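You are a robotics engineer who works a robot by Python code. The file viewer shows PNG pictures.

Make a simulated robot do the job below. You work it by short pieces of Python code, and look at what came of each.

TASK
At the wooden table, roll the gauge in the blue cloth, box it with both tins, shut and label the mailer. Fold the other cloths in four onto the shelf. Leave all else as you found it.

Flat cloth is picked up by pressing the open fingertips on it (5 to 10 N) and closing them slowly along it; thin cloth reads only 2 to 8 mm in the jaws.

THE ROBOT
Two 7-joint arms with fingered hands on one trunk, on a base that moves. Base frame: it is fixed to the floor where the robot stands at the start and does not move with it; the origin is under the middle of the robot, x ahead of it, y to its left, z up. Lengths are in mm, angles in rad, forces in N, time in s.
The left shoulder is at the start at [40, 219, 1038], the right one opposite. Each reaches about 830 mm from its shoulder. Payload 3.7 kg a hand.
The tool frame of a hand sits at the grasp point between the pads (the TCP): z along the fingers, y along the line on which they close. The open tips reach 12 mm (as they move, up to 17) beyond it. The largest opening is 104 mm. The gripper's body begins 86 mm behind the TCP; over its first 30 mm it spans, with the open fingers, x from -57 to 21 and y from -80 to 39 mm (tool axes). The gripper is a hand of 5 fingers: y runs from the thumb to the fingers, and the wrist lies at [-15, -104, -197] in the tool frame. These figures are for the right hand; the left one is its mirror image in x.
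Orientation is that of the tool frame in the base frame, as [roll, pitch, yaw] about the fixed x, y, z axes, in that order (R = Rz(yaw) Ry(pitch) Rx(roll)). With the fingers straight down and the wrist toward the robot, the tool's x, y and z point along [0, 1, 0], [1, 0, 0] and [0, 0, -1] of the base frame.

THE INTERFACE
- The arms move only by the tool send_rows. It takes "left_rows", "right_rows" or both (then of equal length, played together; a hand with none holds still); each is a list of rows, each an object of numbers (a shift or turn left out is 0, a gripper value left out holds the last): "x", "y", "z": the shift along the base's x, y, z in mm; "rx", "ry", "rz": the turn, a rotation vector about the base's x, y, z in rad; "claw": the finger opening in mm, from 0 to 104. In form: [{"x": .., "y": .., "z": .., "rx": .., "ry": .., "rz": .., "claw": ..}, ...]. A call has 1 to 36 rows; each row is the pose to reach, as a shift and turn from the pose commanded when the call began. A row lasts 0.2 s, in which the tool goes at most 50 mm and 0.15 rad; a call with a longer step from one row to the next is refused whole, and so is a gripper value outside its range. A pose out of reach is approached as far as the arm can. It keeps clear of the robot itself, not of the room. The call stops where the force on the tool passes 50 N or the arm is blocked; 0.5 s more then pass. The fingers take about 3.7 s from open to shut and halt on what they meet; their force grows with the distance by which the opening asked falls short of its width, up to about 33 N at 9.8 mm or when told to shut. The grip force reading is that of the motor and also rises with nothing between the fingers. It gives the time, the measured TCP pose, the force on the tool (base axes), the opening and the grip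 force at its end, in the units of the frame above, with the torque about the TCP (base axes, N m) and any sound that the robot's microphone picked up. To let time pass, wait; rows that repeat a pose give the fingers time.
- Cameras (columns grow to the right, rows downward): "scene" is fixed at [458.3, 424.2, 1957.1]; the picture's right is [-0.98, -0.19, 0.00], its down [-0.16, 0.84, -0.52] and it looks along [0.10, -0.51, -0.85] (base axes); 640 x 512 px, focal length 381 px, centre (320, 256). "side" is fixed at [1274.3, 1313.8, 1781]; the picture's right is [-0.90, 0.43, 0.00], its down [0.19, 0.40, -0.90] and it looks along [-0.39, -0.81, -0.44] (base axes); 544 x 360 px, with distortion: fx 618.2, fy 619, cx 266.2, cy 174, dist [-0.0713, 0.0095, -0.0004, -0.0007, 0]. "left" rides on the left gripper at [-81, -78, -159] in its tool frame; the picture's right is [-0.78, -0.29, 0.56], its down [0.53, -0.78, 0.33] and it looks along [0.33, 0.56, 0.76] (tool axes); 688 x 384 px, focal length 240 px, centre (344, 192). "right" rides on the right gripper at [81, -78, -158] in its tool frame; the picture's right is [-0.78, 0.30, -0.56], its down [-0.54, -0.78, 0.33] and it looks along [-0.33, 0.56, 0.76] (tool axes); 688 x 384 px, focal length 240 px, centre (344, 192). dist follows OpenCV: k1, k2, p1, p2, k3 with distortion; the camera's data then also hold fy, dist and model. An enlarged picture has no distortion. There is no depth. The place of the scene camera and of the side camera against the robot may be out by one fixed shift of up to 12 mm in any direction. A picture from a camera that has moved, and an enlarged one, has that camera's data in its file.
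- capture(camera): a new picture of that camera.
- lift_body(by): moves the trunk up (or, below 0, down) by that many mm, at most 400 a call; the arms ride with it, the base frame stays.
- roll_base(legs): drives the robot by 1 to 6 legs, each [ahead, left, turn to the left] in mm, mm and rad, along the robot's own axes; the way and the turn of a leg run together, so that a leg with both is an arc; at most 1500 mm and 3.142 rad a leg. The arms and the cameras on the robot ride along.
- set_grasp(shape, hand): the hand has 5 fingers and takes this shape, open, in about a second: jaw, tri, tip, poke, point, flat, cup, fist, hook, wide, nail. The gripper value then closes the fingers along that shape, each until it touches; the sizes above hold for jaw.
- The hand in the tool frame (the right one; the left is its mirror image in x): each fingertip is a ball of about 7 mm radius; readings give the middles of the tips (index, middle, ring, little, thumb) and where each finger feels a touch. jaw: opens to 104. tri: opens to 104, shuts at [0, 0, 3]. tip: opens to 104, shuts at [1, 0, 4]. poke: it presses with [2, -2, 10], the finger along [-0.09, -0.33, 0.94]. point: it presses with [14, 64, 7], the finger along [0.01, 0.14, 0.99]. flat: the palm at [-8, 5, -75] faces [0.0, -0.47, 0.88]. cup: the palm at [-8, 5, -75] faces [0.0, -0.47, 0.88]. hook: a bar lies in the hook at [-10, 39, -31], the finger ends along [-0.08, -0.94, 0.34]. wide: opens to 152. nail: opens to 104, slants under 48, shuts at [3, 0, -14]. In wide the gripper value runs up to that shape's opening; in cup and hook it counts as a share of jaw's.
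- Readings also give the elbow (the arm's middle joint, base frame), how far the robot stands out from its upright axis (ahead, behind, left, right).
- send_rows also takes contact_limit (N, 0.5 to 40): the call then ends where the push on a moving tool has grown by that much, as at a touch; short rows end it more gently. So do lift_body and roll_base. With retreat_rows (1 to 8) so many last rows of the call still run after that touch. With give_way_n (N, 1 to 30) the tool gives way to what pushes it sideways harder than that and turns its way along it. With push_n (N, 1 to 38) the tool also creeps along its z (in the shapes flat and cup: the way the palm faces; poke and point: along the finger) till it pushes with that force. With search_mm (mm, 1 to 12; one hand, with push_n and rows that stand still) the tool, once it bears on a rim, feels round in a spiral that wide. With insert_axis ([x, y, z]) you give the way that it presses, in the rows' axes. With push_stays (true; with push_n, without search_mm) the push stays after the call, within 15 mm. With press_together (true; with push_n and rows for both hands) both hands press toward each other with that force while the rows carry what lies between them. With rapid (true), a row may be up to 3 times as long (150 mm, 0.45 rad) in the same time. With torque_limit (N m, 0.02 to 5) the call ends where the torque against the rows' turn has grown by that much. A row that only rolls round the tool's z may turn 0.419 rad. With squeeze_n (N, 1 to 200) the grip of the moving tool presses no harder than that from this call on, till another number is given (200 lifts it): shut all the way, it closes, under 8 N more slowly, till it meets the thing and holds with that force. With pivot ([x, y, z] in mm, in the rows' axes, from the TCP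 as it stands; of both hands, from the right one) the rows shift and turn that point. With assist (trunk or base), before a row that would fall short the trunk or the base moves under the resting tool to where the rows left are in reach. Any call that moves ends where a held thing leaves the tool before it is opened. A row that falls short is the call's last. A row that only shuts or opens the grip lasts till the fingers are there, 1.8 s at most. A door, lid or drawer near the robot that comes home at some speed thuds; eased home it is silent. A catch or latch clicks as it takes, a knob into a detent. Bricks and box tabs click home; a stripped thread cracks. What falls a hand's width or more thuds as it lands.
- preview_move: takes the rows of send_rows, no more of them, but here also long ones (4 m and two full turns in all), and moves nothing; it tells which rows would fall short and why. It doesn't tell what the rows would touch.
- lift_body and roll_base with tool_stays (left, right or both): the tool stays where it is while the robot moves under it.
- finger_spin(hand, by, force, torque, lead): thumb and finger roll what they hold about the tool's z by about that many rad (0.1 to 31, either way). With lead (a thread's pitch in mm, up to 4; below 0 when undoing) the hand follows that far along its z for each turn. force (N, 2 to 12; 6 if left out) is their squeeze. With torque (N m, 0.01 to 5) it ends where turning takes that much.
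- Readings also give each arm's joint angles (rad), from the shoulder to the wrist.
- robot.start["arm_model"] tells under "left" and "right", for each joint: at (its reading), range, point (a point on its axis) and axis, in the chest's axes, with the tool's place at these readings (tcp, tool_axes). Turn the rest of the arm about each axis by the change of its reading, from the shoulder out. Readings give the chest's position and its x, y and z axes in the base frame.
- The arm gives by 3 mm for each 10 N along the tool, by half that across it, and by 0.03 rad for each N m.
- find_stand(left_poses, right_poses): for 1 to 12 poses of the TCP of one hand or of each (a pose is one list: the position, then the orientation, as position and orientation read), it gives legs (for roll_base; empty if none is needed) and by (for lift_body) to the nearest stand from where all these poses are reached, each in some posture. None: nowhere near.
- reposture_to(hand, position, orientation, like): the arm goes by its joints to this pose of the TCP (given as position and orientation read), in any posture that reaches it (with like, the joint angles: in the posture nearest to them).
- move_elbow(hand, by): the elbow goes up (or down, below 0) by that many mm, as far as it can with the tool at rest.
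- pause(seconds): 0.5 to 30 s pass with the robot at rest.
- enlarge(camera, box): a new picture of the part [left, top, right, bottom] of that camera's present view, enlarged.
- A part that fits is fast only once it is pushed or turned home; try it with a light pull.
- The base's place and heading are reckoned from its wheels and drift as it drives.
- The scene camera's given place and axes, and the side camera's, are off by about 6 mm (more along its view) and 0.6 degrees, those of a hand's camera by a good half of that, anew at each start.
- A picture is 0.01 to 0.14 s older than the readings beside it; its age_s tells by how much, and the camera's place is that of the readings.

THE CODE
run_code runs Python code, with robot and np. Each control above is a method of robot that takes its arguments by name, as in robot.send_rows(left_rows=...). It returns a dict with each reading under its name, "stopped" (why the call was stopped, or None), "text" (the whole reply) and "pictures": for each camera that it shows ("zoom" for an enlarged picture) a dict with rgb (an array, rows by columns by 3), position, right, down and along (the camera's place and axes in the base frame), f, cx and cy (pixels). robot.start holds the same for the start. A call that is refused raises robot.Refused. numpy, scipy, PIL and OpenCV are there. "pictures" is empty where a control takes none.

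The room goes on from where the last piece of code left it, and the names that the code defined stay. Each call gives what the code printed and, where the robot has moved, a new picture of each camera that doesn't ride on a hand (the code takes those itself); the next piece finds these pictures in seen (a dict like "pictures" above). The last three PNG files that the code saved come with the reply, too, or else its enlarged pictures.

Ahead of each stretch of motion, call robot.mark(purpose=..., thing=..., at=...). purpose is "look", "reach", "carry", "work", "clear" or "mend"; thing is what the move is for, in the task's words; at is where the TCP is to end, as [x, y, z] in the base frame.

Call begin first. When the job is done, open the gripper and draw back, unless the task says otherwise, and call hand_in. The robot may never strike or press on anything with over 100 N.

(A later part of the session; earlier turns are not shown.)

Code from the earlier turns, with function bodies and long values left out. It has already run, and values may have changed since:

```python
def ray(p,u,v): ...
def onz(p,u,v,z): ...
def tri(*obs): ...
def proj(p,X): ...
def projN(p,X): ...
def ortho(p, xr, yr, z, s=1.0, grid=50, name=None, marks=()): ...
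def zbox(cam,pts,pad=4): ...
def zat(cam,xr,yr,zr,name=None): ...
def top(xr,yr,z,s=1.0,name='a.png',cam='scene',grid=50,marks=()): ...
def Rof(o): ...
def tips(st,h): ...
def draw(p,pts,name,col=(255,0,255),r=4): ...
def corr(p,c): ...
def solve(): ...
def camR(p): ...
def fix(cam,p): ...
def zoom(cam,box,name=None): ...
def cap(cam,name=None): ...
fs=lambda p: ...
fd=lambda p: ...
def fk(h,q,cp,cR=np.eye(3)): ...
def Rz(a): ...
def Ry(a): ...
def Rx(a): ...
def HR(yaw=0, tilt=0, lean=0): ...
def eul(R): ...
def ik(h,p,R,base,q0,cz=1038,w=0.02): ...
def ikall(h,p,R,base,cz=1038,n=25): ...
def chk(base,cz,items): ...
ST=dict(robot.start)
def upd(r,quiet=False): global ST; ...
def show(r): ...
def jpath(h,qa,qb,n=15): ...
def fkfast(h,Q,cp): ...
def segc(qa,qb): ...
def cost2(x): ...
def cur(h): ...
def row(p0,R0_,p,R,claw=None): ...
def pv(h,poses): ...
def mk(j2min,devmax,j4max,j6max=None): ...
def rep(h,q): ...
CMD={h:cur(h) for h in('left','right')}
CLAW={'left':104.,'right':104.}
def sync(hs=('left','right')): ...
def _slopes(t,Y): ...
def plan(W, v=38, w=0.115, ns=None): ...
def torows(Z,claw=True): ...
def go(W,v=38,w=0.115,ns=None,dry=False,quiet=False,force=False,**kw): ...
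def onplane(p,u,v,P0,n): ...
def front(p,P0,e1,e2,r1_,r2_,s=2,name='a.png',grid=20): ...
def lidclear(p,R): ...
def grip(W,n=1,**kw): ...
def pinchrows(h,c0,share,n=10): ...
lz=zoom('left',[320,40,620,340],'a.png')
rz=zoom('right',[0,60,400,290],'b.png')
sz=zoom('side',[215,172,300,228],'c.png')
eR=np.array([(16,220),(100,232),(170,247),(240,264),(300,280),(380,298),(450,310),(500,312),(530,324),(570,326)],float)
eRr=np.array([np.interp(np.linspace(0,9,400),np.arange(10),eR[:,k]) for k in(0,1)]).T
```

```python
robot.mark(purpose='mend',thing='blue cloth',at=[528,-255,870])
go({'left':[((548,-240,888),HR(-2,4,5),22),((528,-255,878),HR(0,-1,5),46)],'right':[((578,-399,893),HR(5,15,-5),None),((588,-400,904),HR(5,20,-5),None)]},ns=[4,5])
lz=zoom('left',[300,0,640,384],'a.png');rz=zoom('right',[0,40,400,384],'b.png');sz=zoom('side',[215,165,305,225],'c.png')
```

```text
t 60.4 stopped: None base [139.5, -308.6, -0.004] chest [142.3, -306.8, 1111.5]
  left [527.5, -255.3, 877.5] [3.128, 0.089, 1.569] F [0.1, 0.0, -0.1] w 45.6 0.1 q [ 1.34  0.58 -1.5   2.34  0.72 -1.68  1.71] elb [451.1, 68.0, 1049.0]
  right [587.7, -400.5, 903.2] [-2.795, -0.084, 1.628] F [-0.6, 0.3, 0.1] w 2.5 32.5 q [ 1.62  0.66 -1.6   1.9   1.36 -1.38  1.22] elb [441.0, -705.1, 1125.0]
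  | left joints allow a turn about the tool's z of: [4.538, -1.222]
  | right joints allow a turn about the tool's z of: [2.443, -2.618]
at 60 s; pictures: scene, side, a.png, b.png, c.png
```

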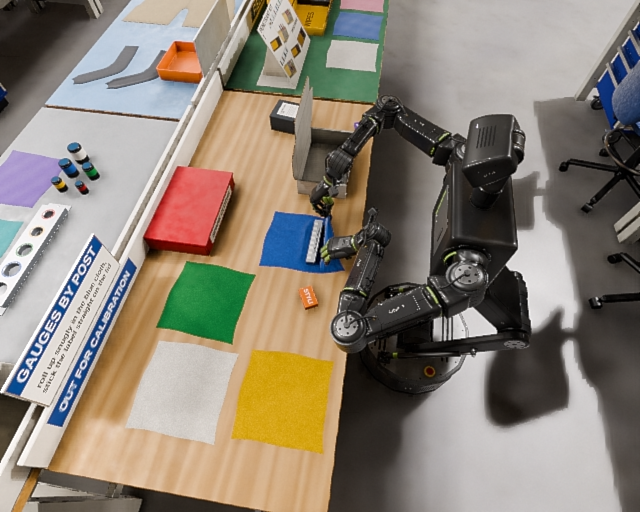

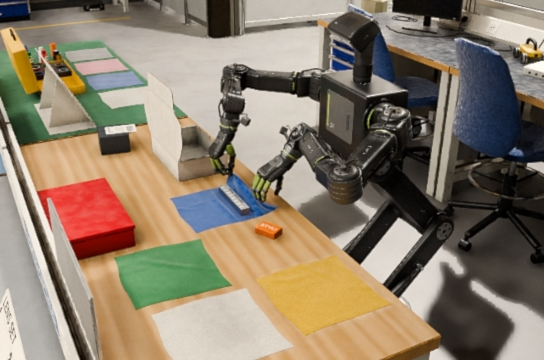

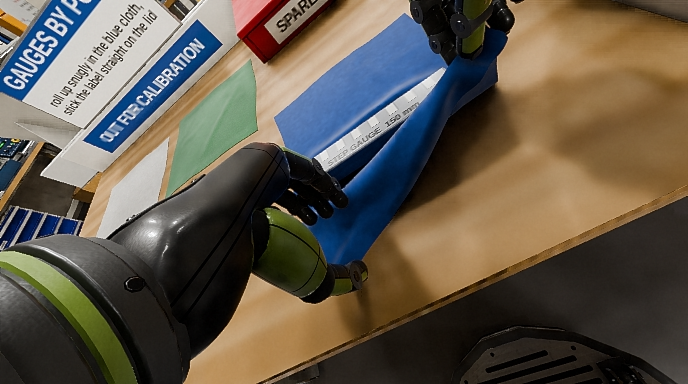

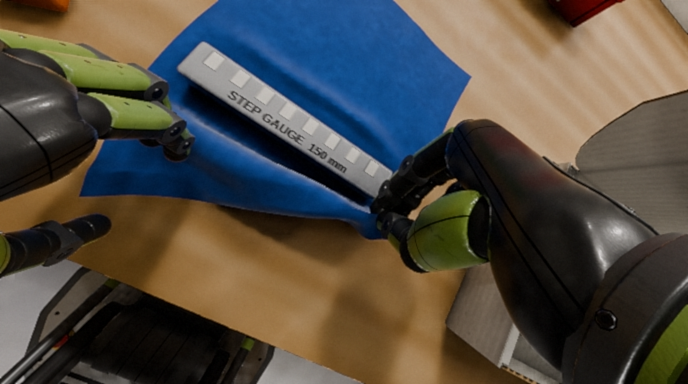

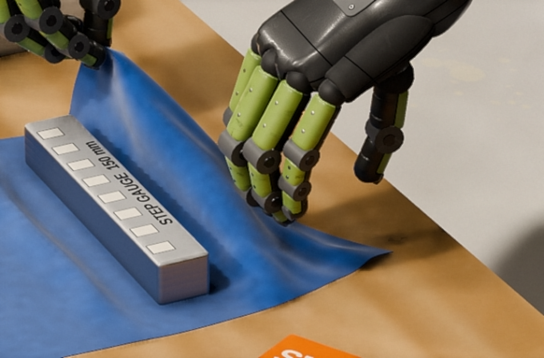

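```python
for uv in[(352,268),(372,245),(395,215),(415,185)]: print('edge',[onz(lz,*uv,z)[:2].round() for z in(841,851,861)])
for uv in[(80,196),(130,195),(185,198),(230,207),(280,213)]: print('edgeR',[onz(rz,*uv,z)[:2].round() for z in(841,851,861)])
for uv in[(130,135),(165,115),(200,125),(240,145),(290,170)]: print('ridgeR',[onz(rz,*uv,z)[:2].round() for z in(851,861,871)])
for uv in[(392,252),(340,238),(295,222),(235,168),(170,105)]: print('side',[onz(sz,*uv,z)[:2].round() for z in(841,851,861,871,881)])
print('gauge R',onz(rz,203,41,865),onz(rz,177,69,865))
sc=top([460,700],[-440,-160],860,3,'a.png',grid=20)
```

```text
edge [array([ 511., -239.]), array([ 508., -243.]), array([ 505., -247.])]
edge [array([ 522., -264.]), array([ 518., -267.]), array([ 514., -270.])]
edge [array([ 537., -295.]), array([ 532., -296.]), array([ 528., -298.])]
edge [array([ 553., -323.]), array([ 548., -323.]), array([ 542., -324.])]
edgeR [array([ 493., -225.]), array([ 496., -229.]), array([ 499., -234.])]
edgeR [array([ 508., -247.]), array([ 511., -250.]), array([ 513., -254.])]
edgeR [array([ 525., -275.]), array([ 526., -278.]), array([ 528., -280.])]
edgeR [array([ 535., -304.]), array([ 537., -305.]), array([ 538., -307.])]
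edgeR [array([ 551., -338.]), array([ 552., -338.]), array([ 552., -338.])]
ridgeR [array([ 544., -225.]), array([ 545., -229.]), array([ 545., -234.])]
ridgeR [array([ 568., -232.]), array([ 567., -236.]), array([ 567., -240.])]
ridgeR [array([ 575., -253.]), array([ 575., -256.]), array([ 574., -260.])]
ridgeR [array([ 579., -283.]), array([ 578., -285.]), array([ 578., -287.])]
ridgeR [array([ 584., -324.]), array([ 583., -325.]), array([ 583., -325.])]
side [array([ 495., -220.]), array([ 503., -204.]), array([ 511., -187.]), array([ 520., -171.]), array([ 528., -155.])]
side [array([ 513., -246.]), array([ 521., -229.]), array([ 529., -212.]), array([ 537., -196.]), array([ 545., -179.])]
side [array([ 527., -272.]), array([ 535., -255.]), array([ 543., -238.]), array([ 551., -221.]), array([ 559., -205.])]
side [array([ 530., -343.]), array([ 538., -326.]), array([ 546., -308.]), array([ 554., -290.]), array([ 562., -273.])]
side [array([ 532., -430.]), array([ 540., -412.]), array([ 547., -393.]), array([ 555., -375.]), array([ 563., -356.])]
gauge R [ 625.27 -222.03  865.  ] [ 597.81 -223.21  865.  ]
at 60 s; pictures: a.png
```

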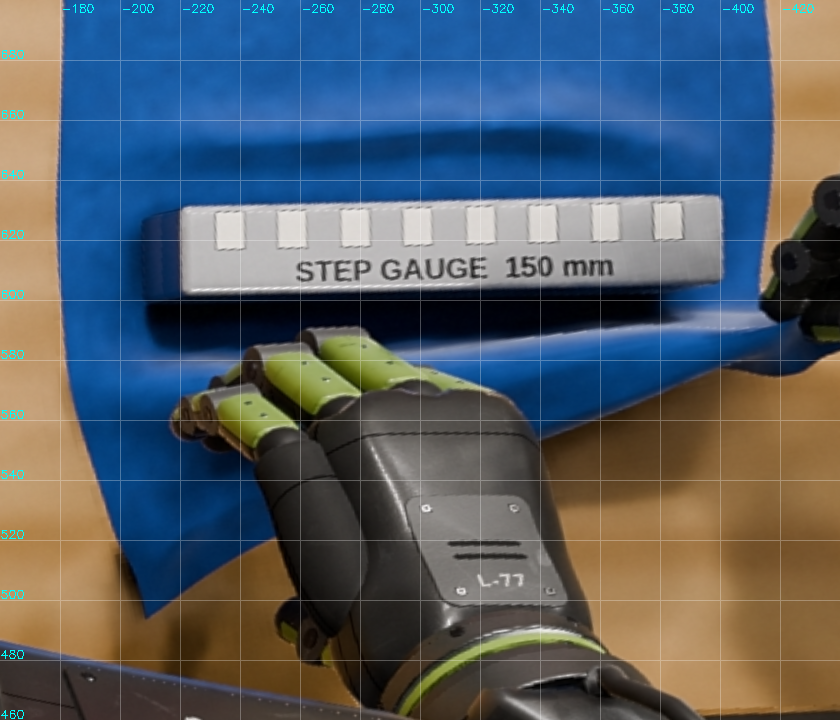

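```python
def cop(h):
    F=np.array(ST[h+'_contact_force']);T=np.array(ST[h+'_ft_torque'])*1000
    r=np.array([(-T[1]-10*F[0])/F[2],(T[0]-10*F[1])/F[2],0]);R=cur(h)[1]
    return 'F',F,'cop along close %.0f side %.0f'%(r@R[:,1],r@R[:,0])
RL2=HR(12,3,4)
robot.mark(purpose='mend',thing='blue cloth',at=[532,-255,851])
go({'left':[((532,-255,856),RL2,34)]},v=6,quiet=True)
r=upd(robot.send_rows(left_rows=[{}]*5,push_n=7));sync(['left'])
print(cop('left'),tips(ST,'left').round(1))
zoom('left',[280,130,440,330],'a.png');zoom('right',[0,100,260,260],'b.png');zoom('side',[225,185,295,231],'c.png')
```

```text
t 63.2 stopped: None base [139.5, -308.6, -0.004] chest [141.8, -306.9, 1111.5]
  left [532.4, -255.6, 851.3] [-3.1, 0.07, 1.785] F [1.2, 1.3, 8.5] w 34.7 0.0 q [ 1.27  0.49 -1.51  2.24  0.71 -1.81  1.86] elb [458.0, 44.0, 1027.8]
  right [587.5, -400.5, 903.1] [-2.795, -0.084, 1.628] F [-0.5, 0.3, 0.0] w 2.5 33.3 q [ 1.62  0.66 -1.6   1.9   1.36 -1.38  1.22] elb [441.0, -705.1, 1125.0]
  | left_mean force: [0.73, 0.41, 4.9]
  | left_touch: [-, [15.5, 21.3, 11.0], -, -, -]
  | right_mean force: [-0.55, 0.3, 0.09]
  | left joints allow a turn about the tool's z of: [4.538, -1.222]
('F', array([1.2, 1.3, 8.5]), 'cop along close 20 side 12') [[ 557.  -256.   846.5]
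 [ 552.3 -239.7  846.8]
 [ 550.4 -224.1  847.9]
 [ 550.8 -208.2  859.6]
 [ 508.1 -260.8  849.5]]
at 63 s; pictures: scene, side, a.png, b.png, c.png
```

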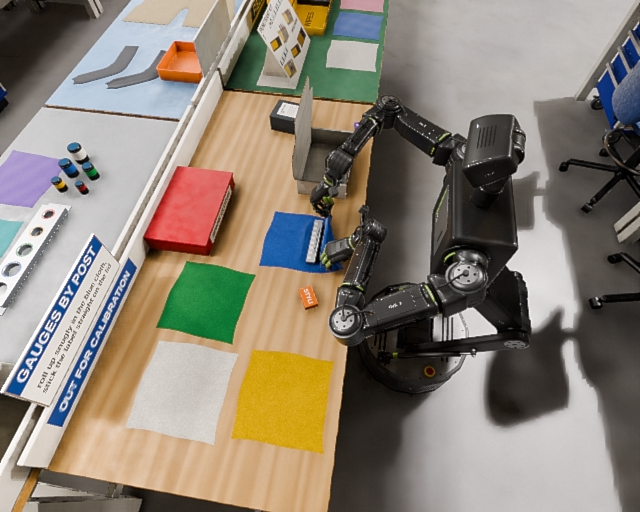

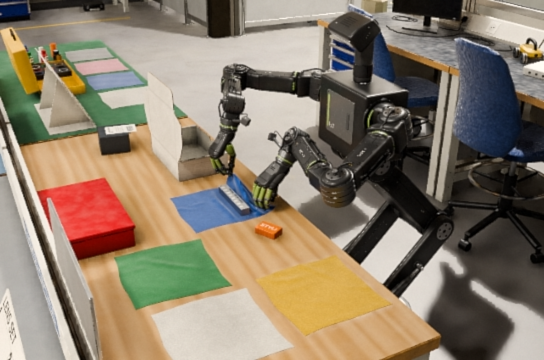

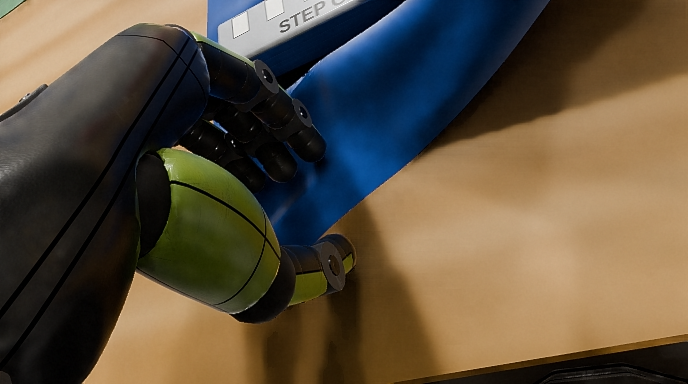

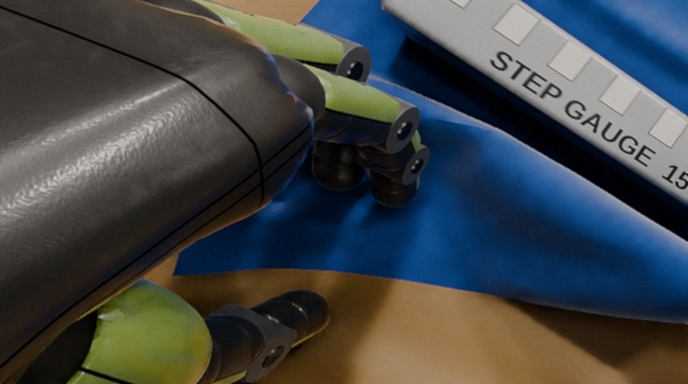

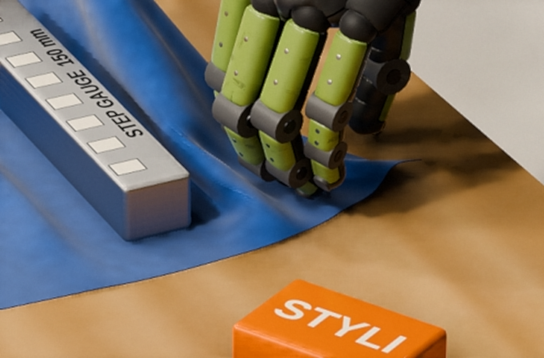

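```python
rows=pinchrows('left',34,0.0,8)
ax=Rz(12)@np.array([0,1,0.])
for i,r_ in enumerate(rows):
    a=-np.radians(2.5)*min(1,(i+1)/3);r_.update(rx=float(ax[0]*a),ry=float(ax[1]*a))
r=upd(robot.send_rows(left_rows=rows,push_n=6));sync(['left']);CLAW['left']=0
print(ST['left_fingertips'])
zoom('left',[280,130,440,330],'a.png');zoom('right',[0,100,260,260],'b.png');zoom('side',[225,185,295,231],'c.png')
```

```text
t 64.9 stopped: stopped in row 4 (left hand): the held thing left the tool; the commanded pose is now the measured one base [139.5, -308.6, -0.004] chest [141.8, -307.2, 1111.5]
  left [532.6, -256.2, 850.4] [-3.142, 0.065, 1.784] F [-1.0, -0.5, 5.2] w 17.6 0.2 q [ 1.27  0.48 -1.53  2.26  0.66 -1.83  1.88] elb [458.9, 40.0, 1027.0]
  right [587.7, -400.8, 903.0] [-2.795, -0.086, 1.627] F [-0.5, 0.2, 0.0] w 2.5 33.3 q [ 1.62  0.66 -1.6   1.9   1.36 -1.38  1.22] elb [441.0, -705.1, 1125.0]
  | left joints allow a turn about the tool's z of: [4.712, -1.047]
  | stopped in row 4 (left hand): the held thing left the tool; the commanded pose is now the measured one
[[-5.9, 18.4, 4.1], [11.3, 16.1, 3.1], [27.2, 17.0, 0.2], [42.1, 18.0, -12.1], [0.6, -16.9, 2.5]]
at 65 s; pictures: scene, side, a.png, b.png, c.png
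```

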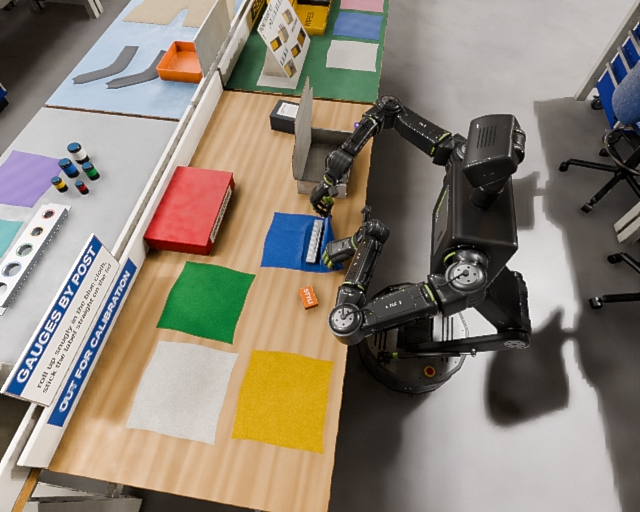

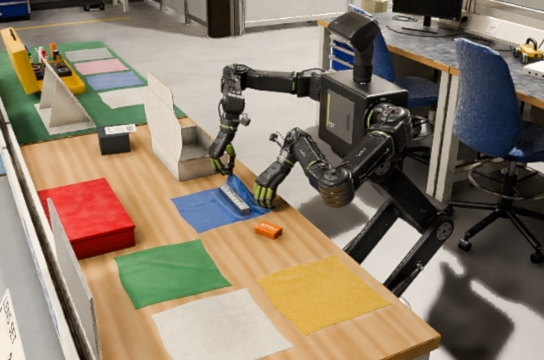

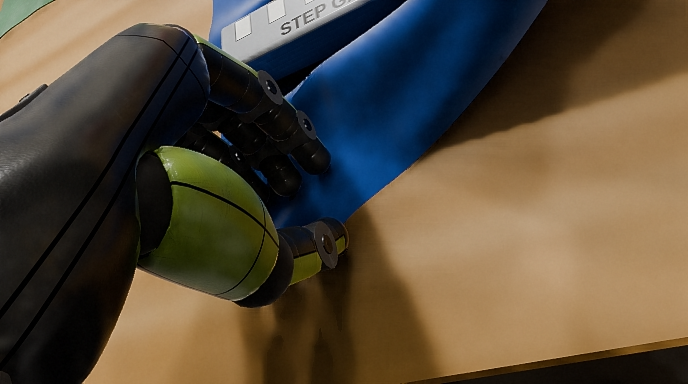

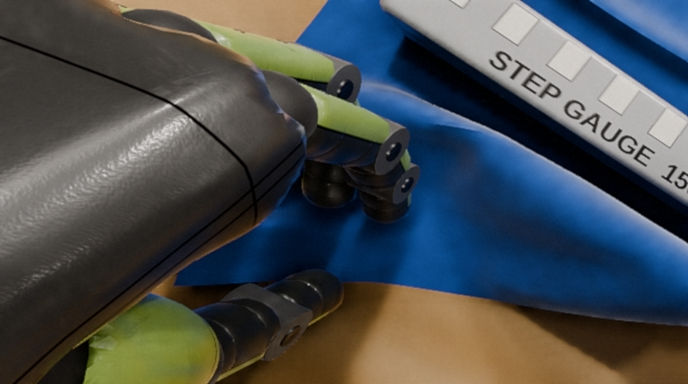

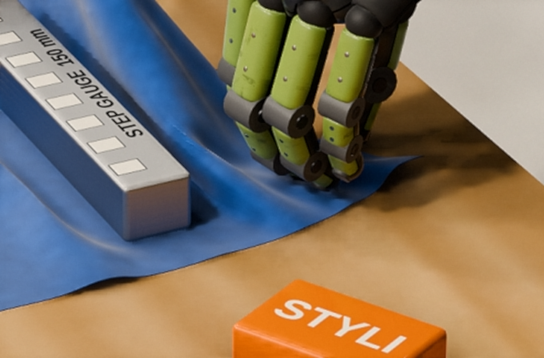

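```python
r=upd(robot.send_rows(left_rows=[{'claw':c} for c in(13.5,9.5,5,0,0)],push_n=7));sync(['left']);CLAW['left']=0
print(ST['left_fingertips'],cop('left'))
zoom('left',[280,130,440,330],'a.png');zoom('right',[0,100,260,260],'b.png');zoom('side',[195,175,295,241],'c.png')
```

```text
t 66.7 stopped: stopped in row 2 (left hand): the held thing left the tool; the commanded pose is now the measured one base [139.5, -308.6, -0.004] chest [141.9, -307.1, 1111.5]
  left [532.3, -255.5, 850.0] [-3.14, 0.065, 1.784] F [-0.4, 0.0, 4.7] w 9.2 0.1 q [ 1.27  0.48 -1.53  2.26  0.66 -1.83  1.88] elb [459.1, 41.1, 1026.1]
  right [587.7, -400.8, 903.1] [-2.794, -0.084, 1.628] F [-0.3, 0.3, 0.2] w 2.5 33.0 q [ 1.62  0.66 -1.6   1.9   1.36 -1.38  1.22] elb [441.0, -705.1, 1125.0]
  | left_mean force: [0.94, 0.05, 4.43]
  | right_mean force: [-0.4, 0.21, 0.01]
  | left joints allow a turn about the tool's z of: [4.712, -1.047]
  | stopped in row 2 (left hand): the held thing left the tool; the commanded pose is now the measured one
[[-6.2, 12.1, 4.0], [11.0, 9.2, 3.7], [27.3, 12.0, -0.1], [41.5, 15.0, -12.2], [-0.4, -11.6, 3.2]] ('F', array([-0.4,  0. ,  4.7]), 'cop along close 7 side 7')
at 67 s; pictures: scene, side, a.png, b.png, c.png
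```

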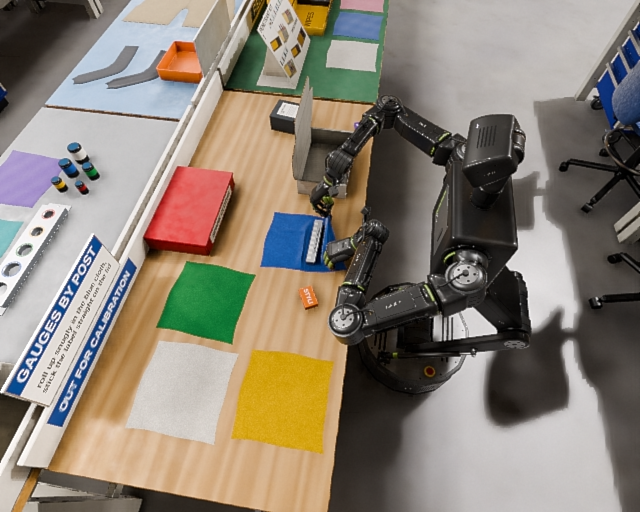

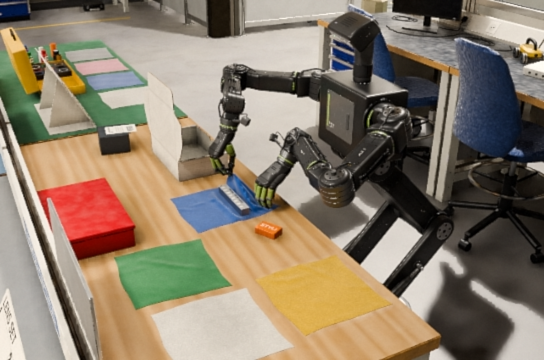

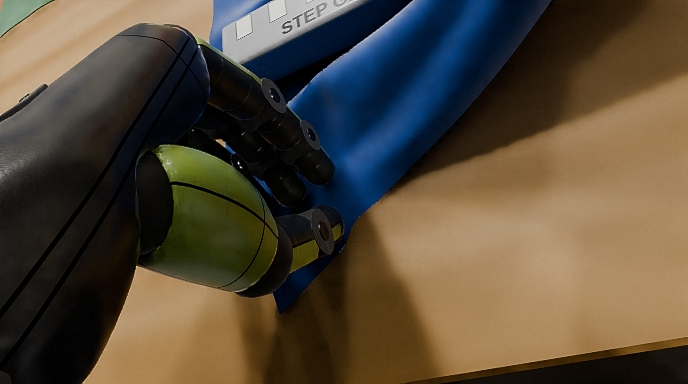

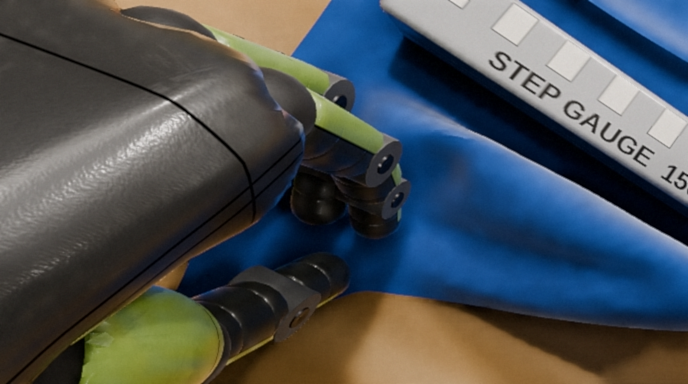

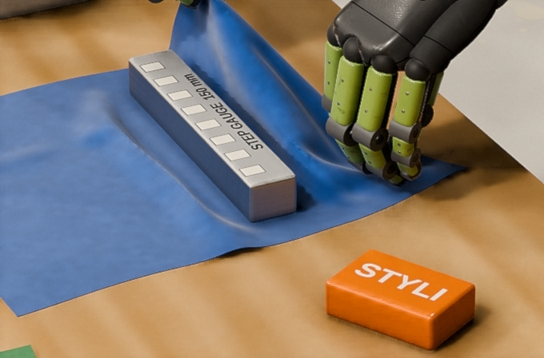

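```python
lz=zoom('left',[290,20,560,300],'a.png');rz=zoom('right',[100,40,400,260],'b.png');sc=top([460,700],[-440,-160],860,3,'c.png',grid=20)
```

```text
at 67 s; pictures: a.png, b.png, c.png
```

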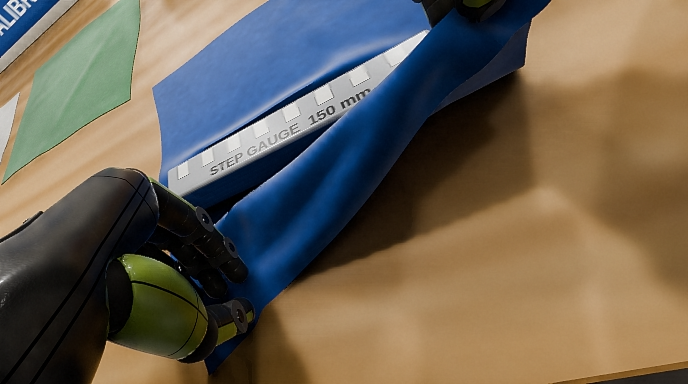

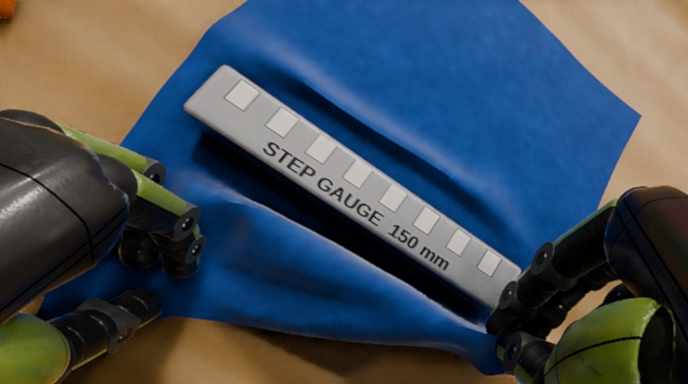

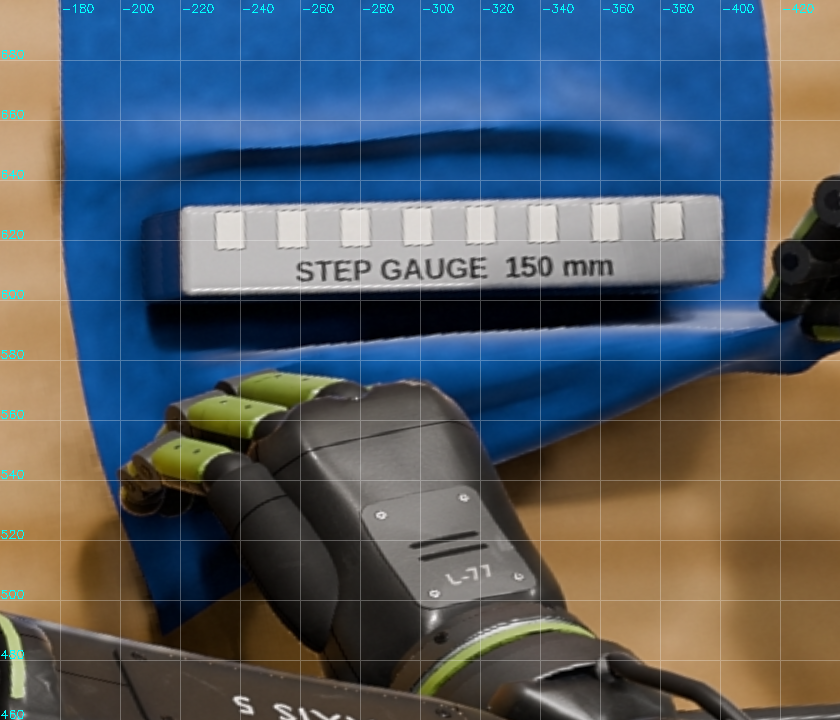

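```python
a=onz(lz,323,95,865);b=onz(rz,428,220,865);a2=onz(lz,183,170,865);b2=onz(rz,241,95,865);print(a,b,a2,b2)
rz2=dict(rz);rz2['position']=rz['position']+((a-b)+(a2-b2))/2
eR=np.array([(160,317),(200,318),(250,327),(300,335),(350,341),(410,346),(450,351),(487,375)],float)
eRr=np.array([np.interp(np.linspace(0,7,400),np.arange(8),eR[:,k]) for k in(0,1)]).T
for uv in[(275,298),(300,273),(335,238),(370,196),(400,155),(430,116),(470,78)]:
    b=min((tri((lz,*uv),(rz2,*e)) for e in eRr),key=lambda t:t[1][0]);print(uv,b)
print(tips(ST,'left').round(1))
```

```text
[ 627.1  -341.51  865.  ] [ 621.9  -338.13  865.  ] [ 626.06 -237.52  865.  ] [ 617.73 -235.88  865.  ]
(275, 298) (array([ 526.29, -277.31,  836.82]), [0.0, 0.0])
(300, 273) (array([ 534.7 , -296.4 ,  841.17]), [0.1, 0.1])
(335, 238) (array([ 545.25, -321.23,  847.37]), [0.1, 0.1])
(370, 196) (array([ 556.7 , -344.82,  856.3 ]), [0.1, 0.1])
(400, 155) (array([ 566.87, -363.53,  864.98]), [0.1, 0.1])
(430, 116) (array([ 575.37, -380.14,  872.19]), [0.0, 0.0])
(470, 78) (array([ 578.17, -396.56,  881.09]), [0.1, 0.1])
[[ 545.5 -259.2  846.4]
 [ 539.  -243.1  845.6]
 [ 538.3 -226.3  848.3]
 [ 538.  -211.1  859.5]
 [ 521.1 -258.5  846.9]]
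at 67 s; pictures: none, as the robot has not moved
```

```python
def tcp_for(tip,R,local): return np.array(tip,float)-R@np.array(local,float)
RL3=HR(0,-24,4)
pth=tcp_for((520,-318,850),RL3,(0,-34,2.5));print(pth)
robot.mark(purpose='mend',thing='blue cloth',at=list(pth))
go({'left':[((528,-258,872),HR(10,-4,4),14),((520,-290,885),HR(4,-16,4),40),(pth,RL3,54)],'right':[((595,-400,903),HR(5,23,-4),None),((610,-399,898),HR(5,30,-2),None),((623,-398,890),HR(5,35,0),None)]},ns=[3,5,4])
lz=zoom('left',[280,40,560,330],'a.png');rz=zoom('right',[100,80,400,330],'b.png');sz=zoom('side',[205,165,305,231],'c.png')
```

```text
[ 550.05 -317.83  866.11]
t 69.6 stopped: None base [139.5, -308.6, -0.004] chest [142.8, -307.1, 1111.2]
  left [550.8, -318.2, 864.1] [2.722, 0.065, 1.542] F [0.1, 0.0, -0.1] w 52.6 0.1 q [ 1.36  0.28 -1.83  2.25  0.21 -1.85  1.94] elb [483.0, -19.9, 1041.9]
  right [622.7, -398.7, 888.8] [-2.538, -0.006, 1.656] F [-0.5, 0.1, 0.0] w 2.0 32.6 q [ 1.59  0.45 -1.6   1.46  1.56 -1.52  0.92] elb [472.9, -647.9, 1117.9]
  | left joints allow a turn about the tool's z of: [1.92, -0.175]
  | right joints allow a turn about the tool's z of: [1.571, -1.745]
at 70 s; pictures: scene, side, a.png, b.png, c.png
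```

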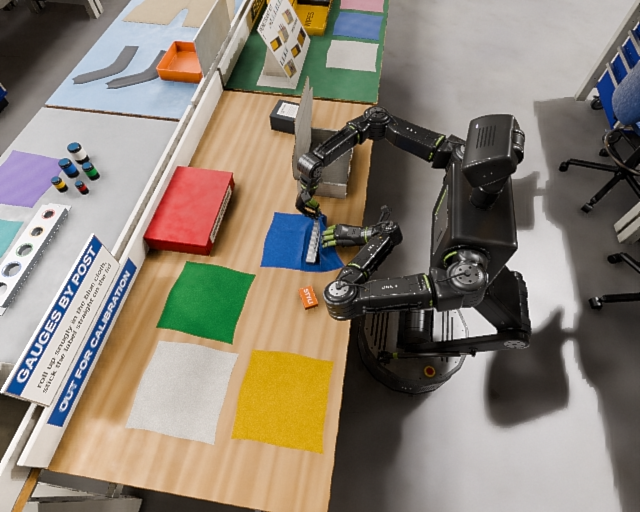

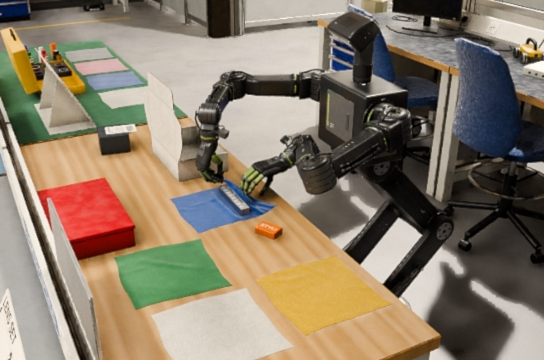

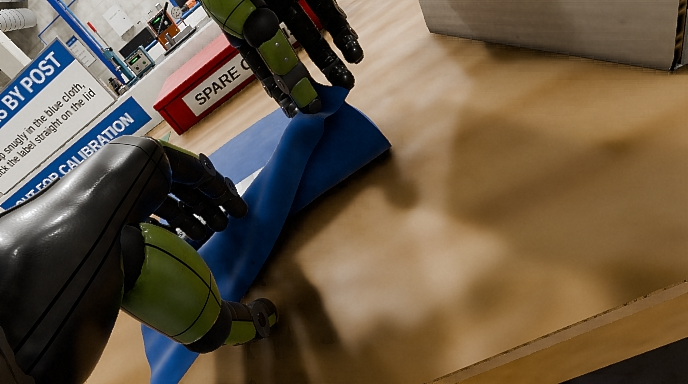

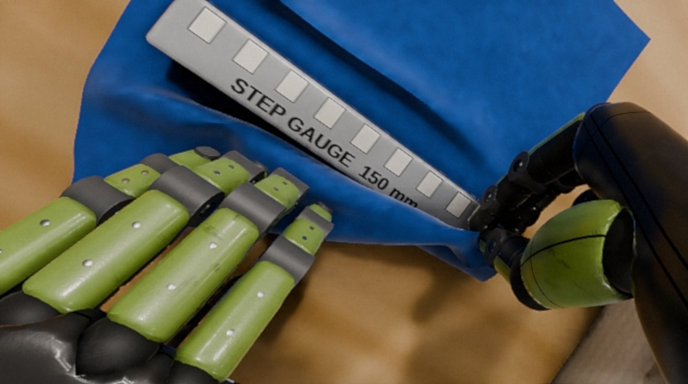

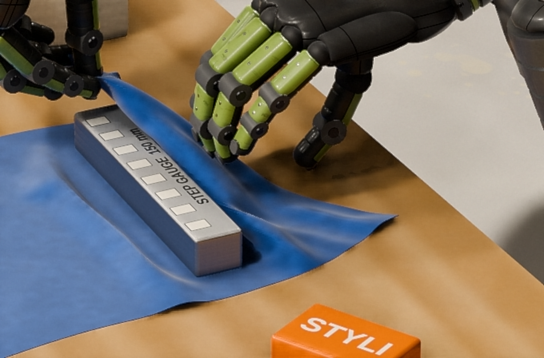

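```python
eR=np.array([(200,222),(270,234),(330,241),(380,244),(418,246),(450,262),(485,281)],float)
a=np.array([627.1,-341.5,865]);b=onz(rz,399,162,865);print(b)
rz2=dict(rz);rz2['position']=rz['position']+(a-b)
eRr=np.array([np.interp(np.linspace(0,6,400),np.arange(7),eR[:,k]) for k in(0,1)]).T
for uv in[(245,295),(265,262),(282,228),(295,197),(308,160)]:
    print(uv,min((tri((lz,*uv),(rz2,*e)) for e in eRr),key=lambda t:t[1][0]),onz(lz,*uv,841),onz(lz,*uv,851))
print(onz(lz,180,378,841),onz(lz,200,355,841),onz(lz,225,325,841),'corner side',onz(sz,397,214,843))
print(tips(ST,'left').round(1))
sc=top([460,700],[-440,-160],850,3,'a.png',grid=20);cap('left','b.png')
```

```text
[ 624.9  -338.39  865.  ]
(245, 295) (array([ 545.09, -303.39,  839.73]), [0.0, 0.0]) [ 543.86 -304.14  841.  ] [ 534.2  -310.36  851.  ]
(265, 262) (array([ 557.15, -324.16,  845.2 ]), [0.1, 0.1]) [ 561.78 -322.19  841.  ] [ 550.82 -327.11  851.  ]
(282, 228) (array([ 570.45, -344.11,  851.92]), [0.0, 0.0]) [ 584.16 -340.11  841.  ] [ 571.6  -343.74  851.  ]
(295, 197) (array([ 583.38, -361.01,  858.77]), [0.1, 0.1]) [ 608.91 -356.75  841.  ] [ 594.56 -359.18  851.  ]
(308, 160) (array([ 598.  , -380.56,  868.98]), [0.1, 0.1]) [ 645.58 -378.12  841.  ] [ 628.59 -379.01  851.  ]
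[ 509.4  -253.65  841.  ] [ 517.82 -268.5   841.  ] [ 529.58 -287.72  841.  ] corner side [ 494.09 -235.7   843.  ]
[[ 583.6 -324.3  875.5]
 [ 583.5 -307.3  872.5]
 [ 582.6 -290.9  877. ]
 [ 581.  -275.7  887.2]
 [ 520.1 -318.4  847. ]]
at 70 s; pictures: a.png, b.png
```

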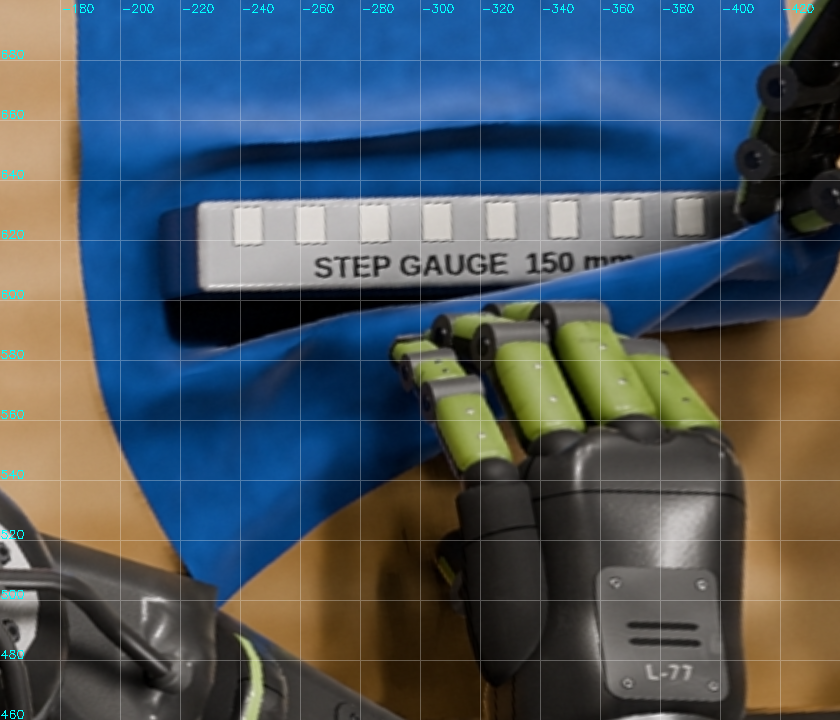

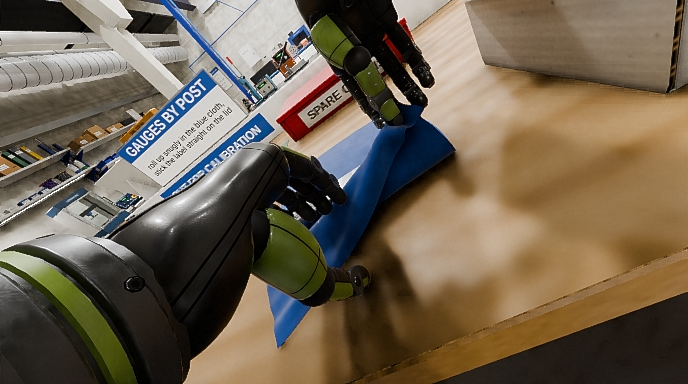

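```python
RL4=HR(-59,0.5,3)
pth=tcp_for((511,-238,848),RL4,(0,-43,2.8));pth[2]=856;print(pth)
robot.mark(purpose='mend',thing='blue cloth',at=list(pth))
go({'left':[((540,-300,888),HR(-22,-14,4),62),((pth[0],pth[1],880),HR(-54,-1,3),72),(pth,RL4,72)]},v=[25,25,8],quiet=True)
r=upd(robot.send_rows(left_rows=[{}]*5,push_n=8));sync(['left'])
print(cop('left'),tips(ST,'left').round(1))
cap('left','a.png');cap('right','b.png');zoom('side',[205,165,305,231],'c.png')
```

```text
[ 533.28 -274.8   856.  ]
t 74.7 stopped: None base [139.5, -308.6, -0.004] chest [141.9, -306.4, 1111.8]
  left [533.6, -276.4, 851.3] [3.133, 0.049, 0.537] F [-0.4, 0.9, 9.4] w 70.0 0.1 q [ 1.7   0.69 -1.96  2.11  1.18 -0.65  0.6 ] elb [436.9, 99.1, 1139.1]
  right [622.4, -398.2, 889.1] [-2.54, -0.004, 1.655] F [-0.7, 0.4, 0.0] w 2.0 33.8 q [ 1.6   0.45 -1.61  1.46  1.56 -1.52  0.92] elb [473.0, -647.9, 1119.1]
  | left_mean force: [-0.16, 0.27, 5.78]
  | left_touch: [-, [15.0, 41.9, 10.3], -, -, -]
  | right_mean force: [-0.68, 0.37, 0.12]
  | left joints allow a turn about the tool's z of: [0.175, -2.443]
('F', array([-0.4,  0.9,  9.4]), 'cop along close 42 side 12') [[ 549.9 -316.4  848. ]
 [ 564.  -307.2  848.1]
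 [ 579.5 -299.   850.3]
 [ 593.3 -294.   863. ]
 [ 511.7 -239.1  847.8]]
at 75 s; pictures: scene, side, a.png, b.png, c.png
```

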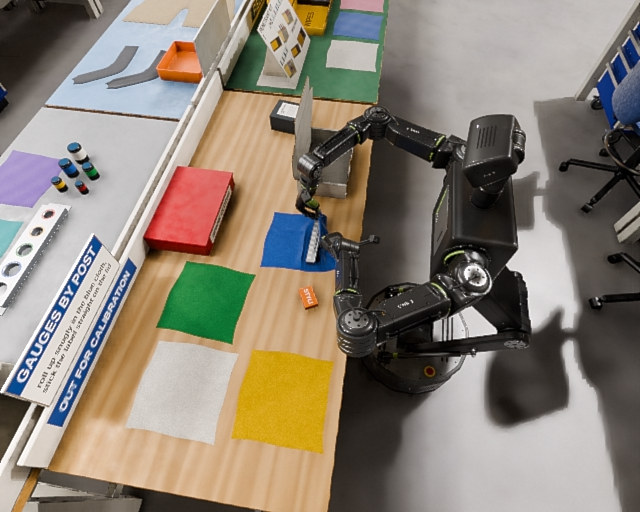

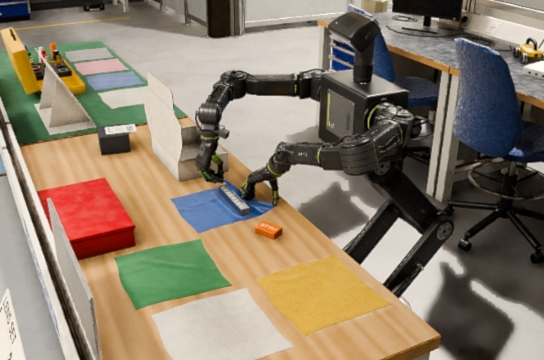

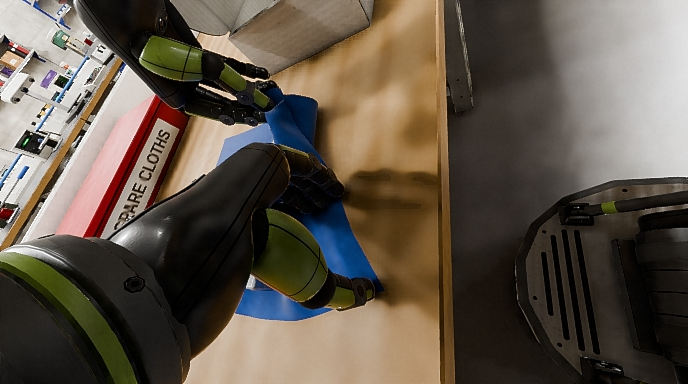

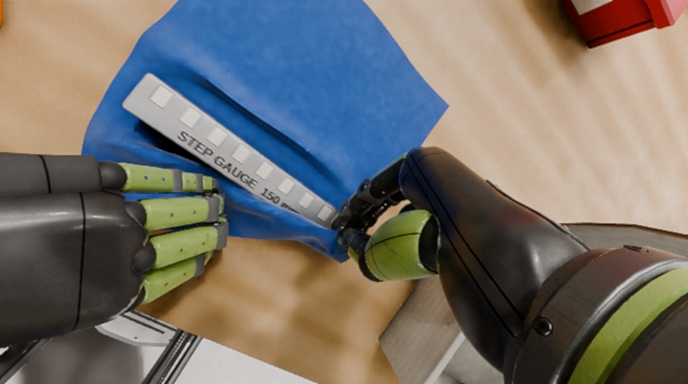

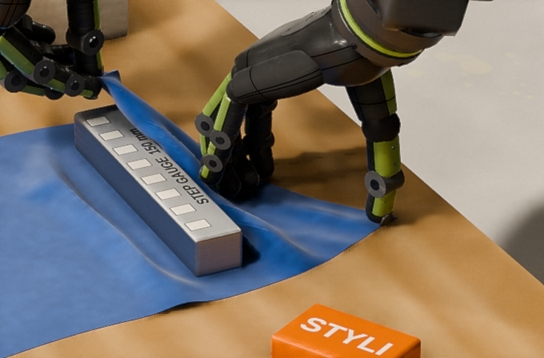

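```python
def tiltrow(h,deg):
    R=CMD[h][1];d=R[:,1].copy();d[2]=0;d/=np.linalg.norm(d);ax=np.cross([0,0,1.],d)*np.radians(deg)
    return dict(rx=float(ax[0]),ry=float(ax[1]))
t=tiltrow('left',-1.3)
r=upd(robot.send_rows(left_rows=[t]*3,push_n=8));sync(['left']);print(cop('left'))
robot.mark(purpose='mend',thing='blue cloth',at=[545,-295,851])
rows=pinchrows('left',70,0.3,13)
for r_ in rows: r_['claw']=0.
r=upd(robot.send_rows(left_rows=rows,push_n=8));sync(['left']);CLAW['left']=0
print(ST['left_fingertips'],cop('left'))
zoom('left',[250,80,450,330],'a.png');cap('right','b.png');zoom('side',[205,165,305,231],'c.png')
```

```text
t 75.9 stopped: None base [139.5, -308.6, -0.004] chest [142.1, -306.6, 1111.8]
  left [533.4, -276.4, 851.9] [3.12, 0.049, 0.535] F [0.4, 0.2, 8.7] w 74.8 5.2 q [ 1.7   0.7  -1.96  2.12  1.17 -0.65  0.6 ] elb [434.9, 101.8, 1138.0]
  right [622.5, -398.4, 889.2] [-2.54, -0.004, 1.655] F [-0.8, 0.4, 0.1] w 2.0 33.3 q [ 1.6   0.45 -1.61  1.46  1.56 -1.52  0.92] elb [473.0, -647.9, 1119.1]
  | left_mean force: [0.09, 0.44, 8.42]
  | left_touch: [-, [15.6, 44.6, 12.9], -, -, -]
  | right_mean force: [-0.67, 0.36, 0.12]
  | left joints allow a turn about the tool's z of: [0.175, -2.443]
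('F', array([0.4, 0.2, 8.7]), 'cop along close -27 side 3')
t 77.2 stopped: stopped in row 4 (left hand): the held thing left the tool; the commanded pose is now the measured one base [139.5, -308.6, -0.004] chest [142.3, -306.6, 1111.8]
  left [536.2, -280.6, 851.8] [3.114, 0.051, 0.534] F [-0.3, 0.0, 5.6] w 9.8 0.1 q [ 1.69  0.69 -1.95  2.11  1.16 -0.64  0.6 ] elb [437.0, 98.9, 1135.9]
  right [622.0, -398.0, 889.0] [-2.54, -0.004, 1.655] F [-0.7, 0.3, 0.3] w 1.7 32.9 q [ 1.6   0.45 -1.61  1.46  1.56 -1.52  0.92] elb [472.1, -648.0, 1119.1]
  | left_touch: [-, -, -, -, [-4.1, -13.2, 12.0]]
  | left joints allow a turn about the tool's z of: [0.175, -2.443]
  | stopped in row 4 (left hand): the held thing left the tool; the commanded pose is now the measured one
[[-5.9, 13.1, 4.2], [10.5, 13.6, 4.2], [27.9, 21.2, 1.4], [42.0, 14.6, -11.8], [0.3, -10.0, 2.5]] ('F', array([-0.3,  0. ,  5.6]), 'cop along close -8 side 1')
at 78 s; pictures: scene, side, a.png, b.png, c.png
```

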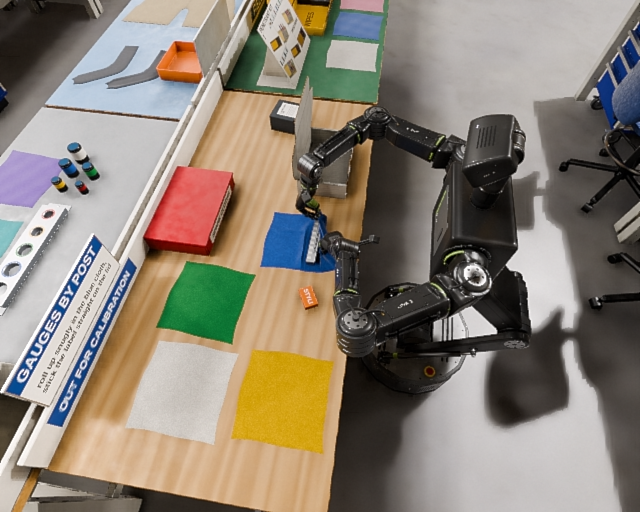

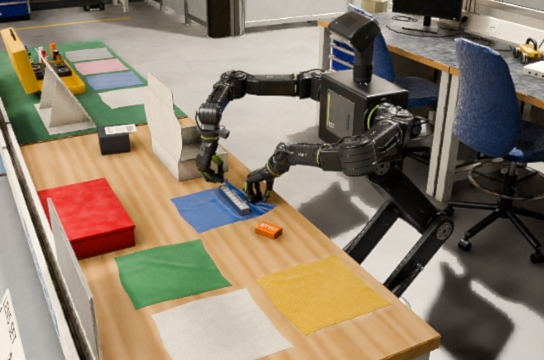

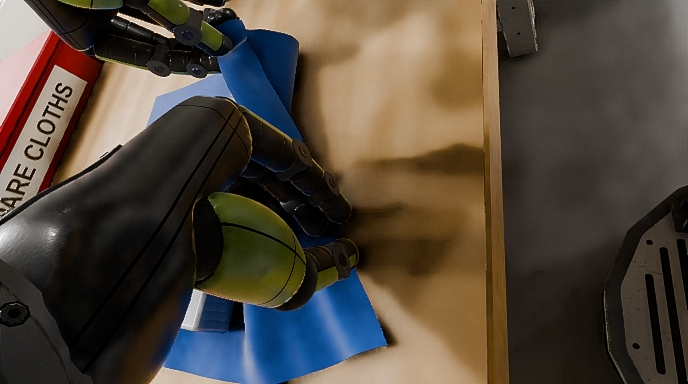

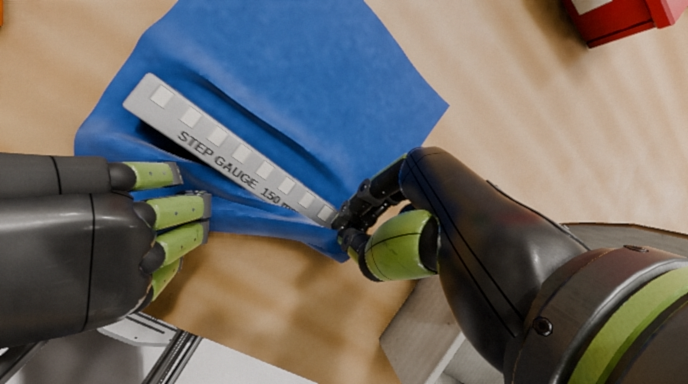

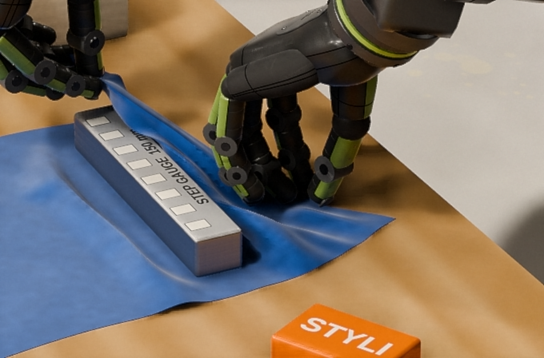

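```python
lz=zoom('left',[250,80,450,330]);
for yaw,tilt in[(25,-35),(15,-35),(5,-35),(25,-25)]:
    R=HR(yaw,tilt,0);P=[tcp_for(t,R,(0,-26,2.8)) for t in[(548,-365,849),(578,-348,849),(545,-262,852)]]
    print(yaw,tilt,np.round(P));
    p0,R0_=cur('left');r=robot.preview_move(left_rows=[row(p0,R0_,p0+[0,0,35],R0_),row(p0,R0_,(535,-300,900),HR(0,-20,0))]+[row(p0,R0_,p,R) for p in P]);print('  ',r['text'].split('\n')[0])
sc=top([460,700],[-440,-160],850,3,'a.png',grid=20);zoom('right',[60,60,400,290],'b.png')
```

```text
25 -35 [[ 566. -357.  866.]
 [ 596. -340.  866.]
 [ 563. -254.  869.]]
   every row is in reach
15 -35 [[ 567. -360.  866.]
 [ 597. -343.  866.]
 [ 564. -257.  869.]]
   every row is in reach
5 -35 [[ 568. -363.  866.]
 [ 598. -346.  866.]
 [ 565. -260.  869.]]
   every row is in reach
25 -25 [[ 568. -356.  863.]
 [ 598. -339.  863.]
 [ 565. -253.  866.]]
   every row is in reach
at 82 s; pictures: scene, side, a.png, b.png
```

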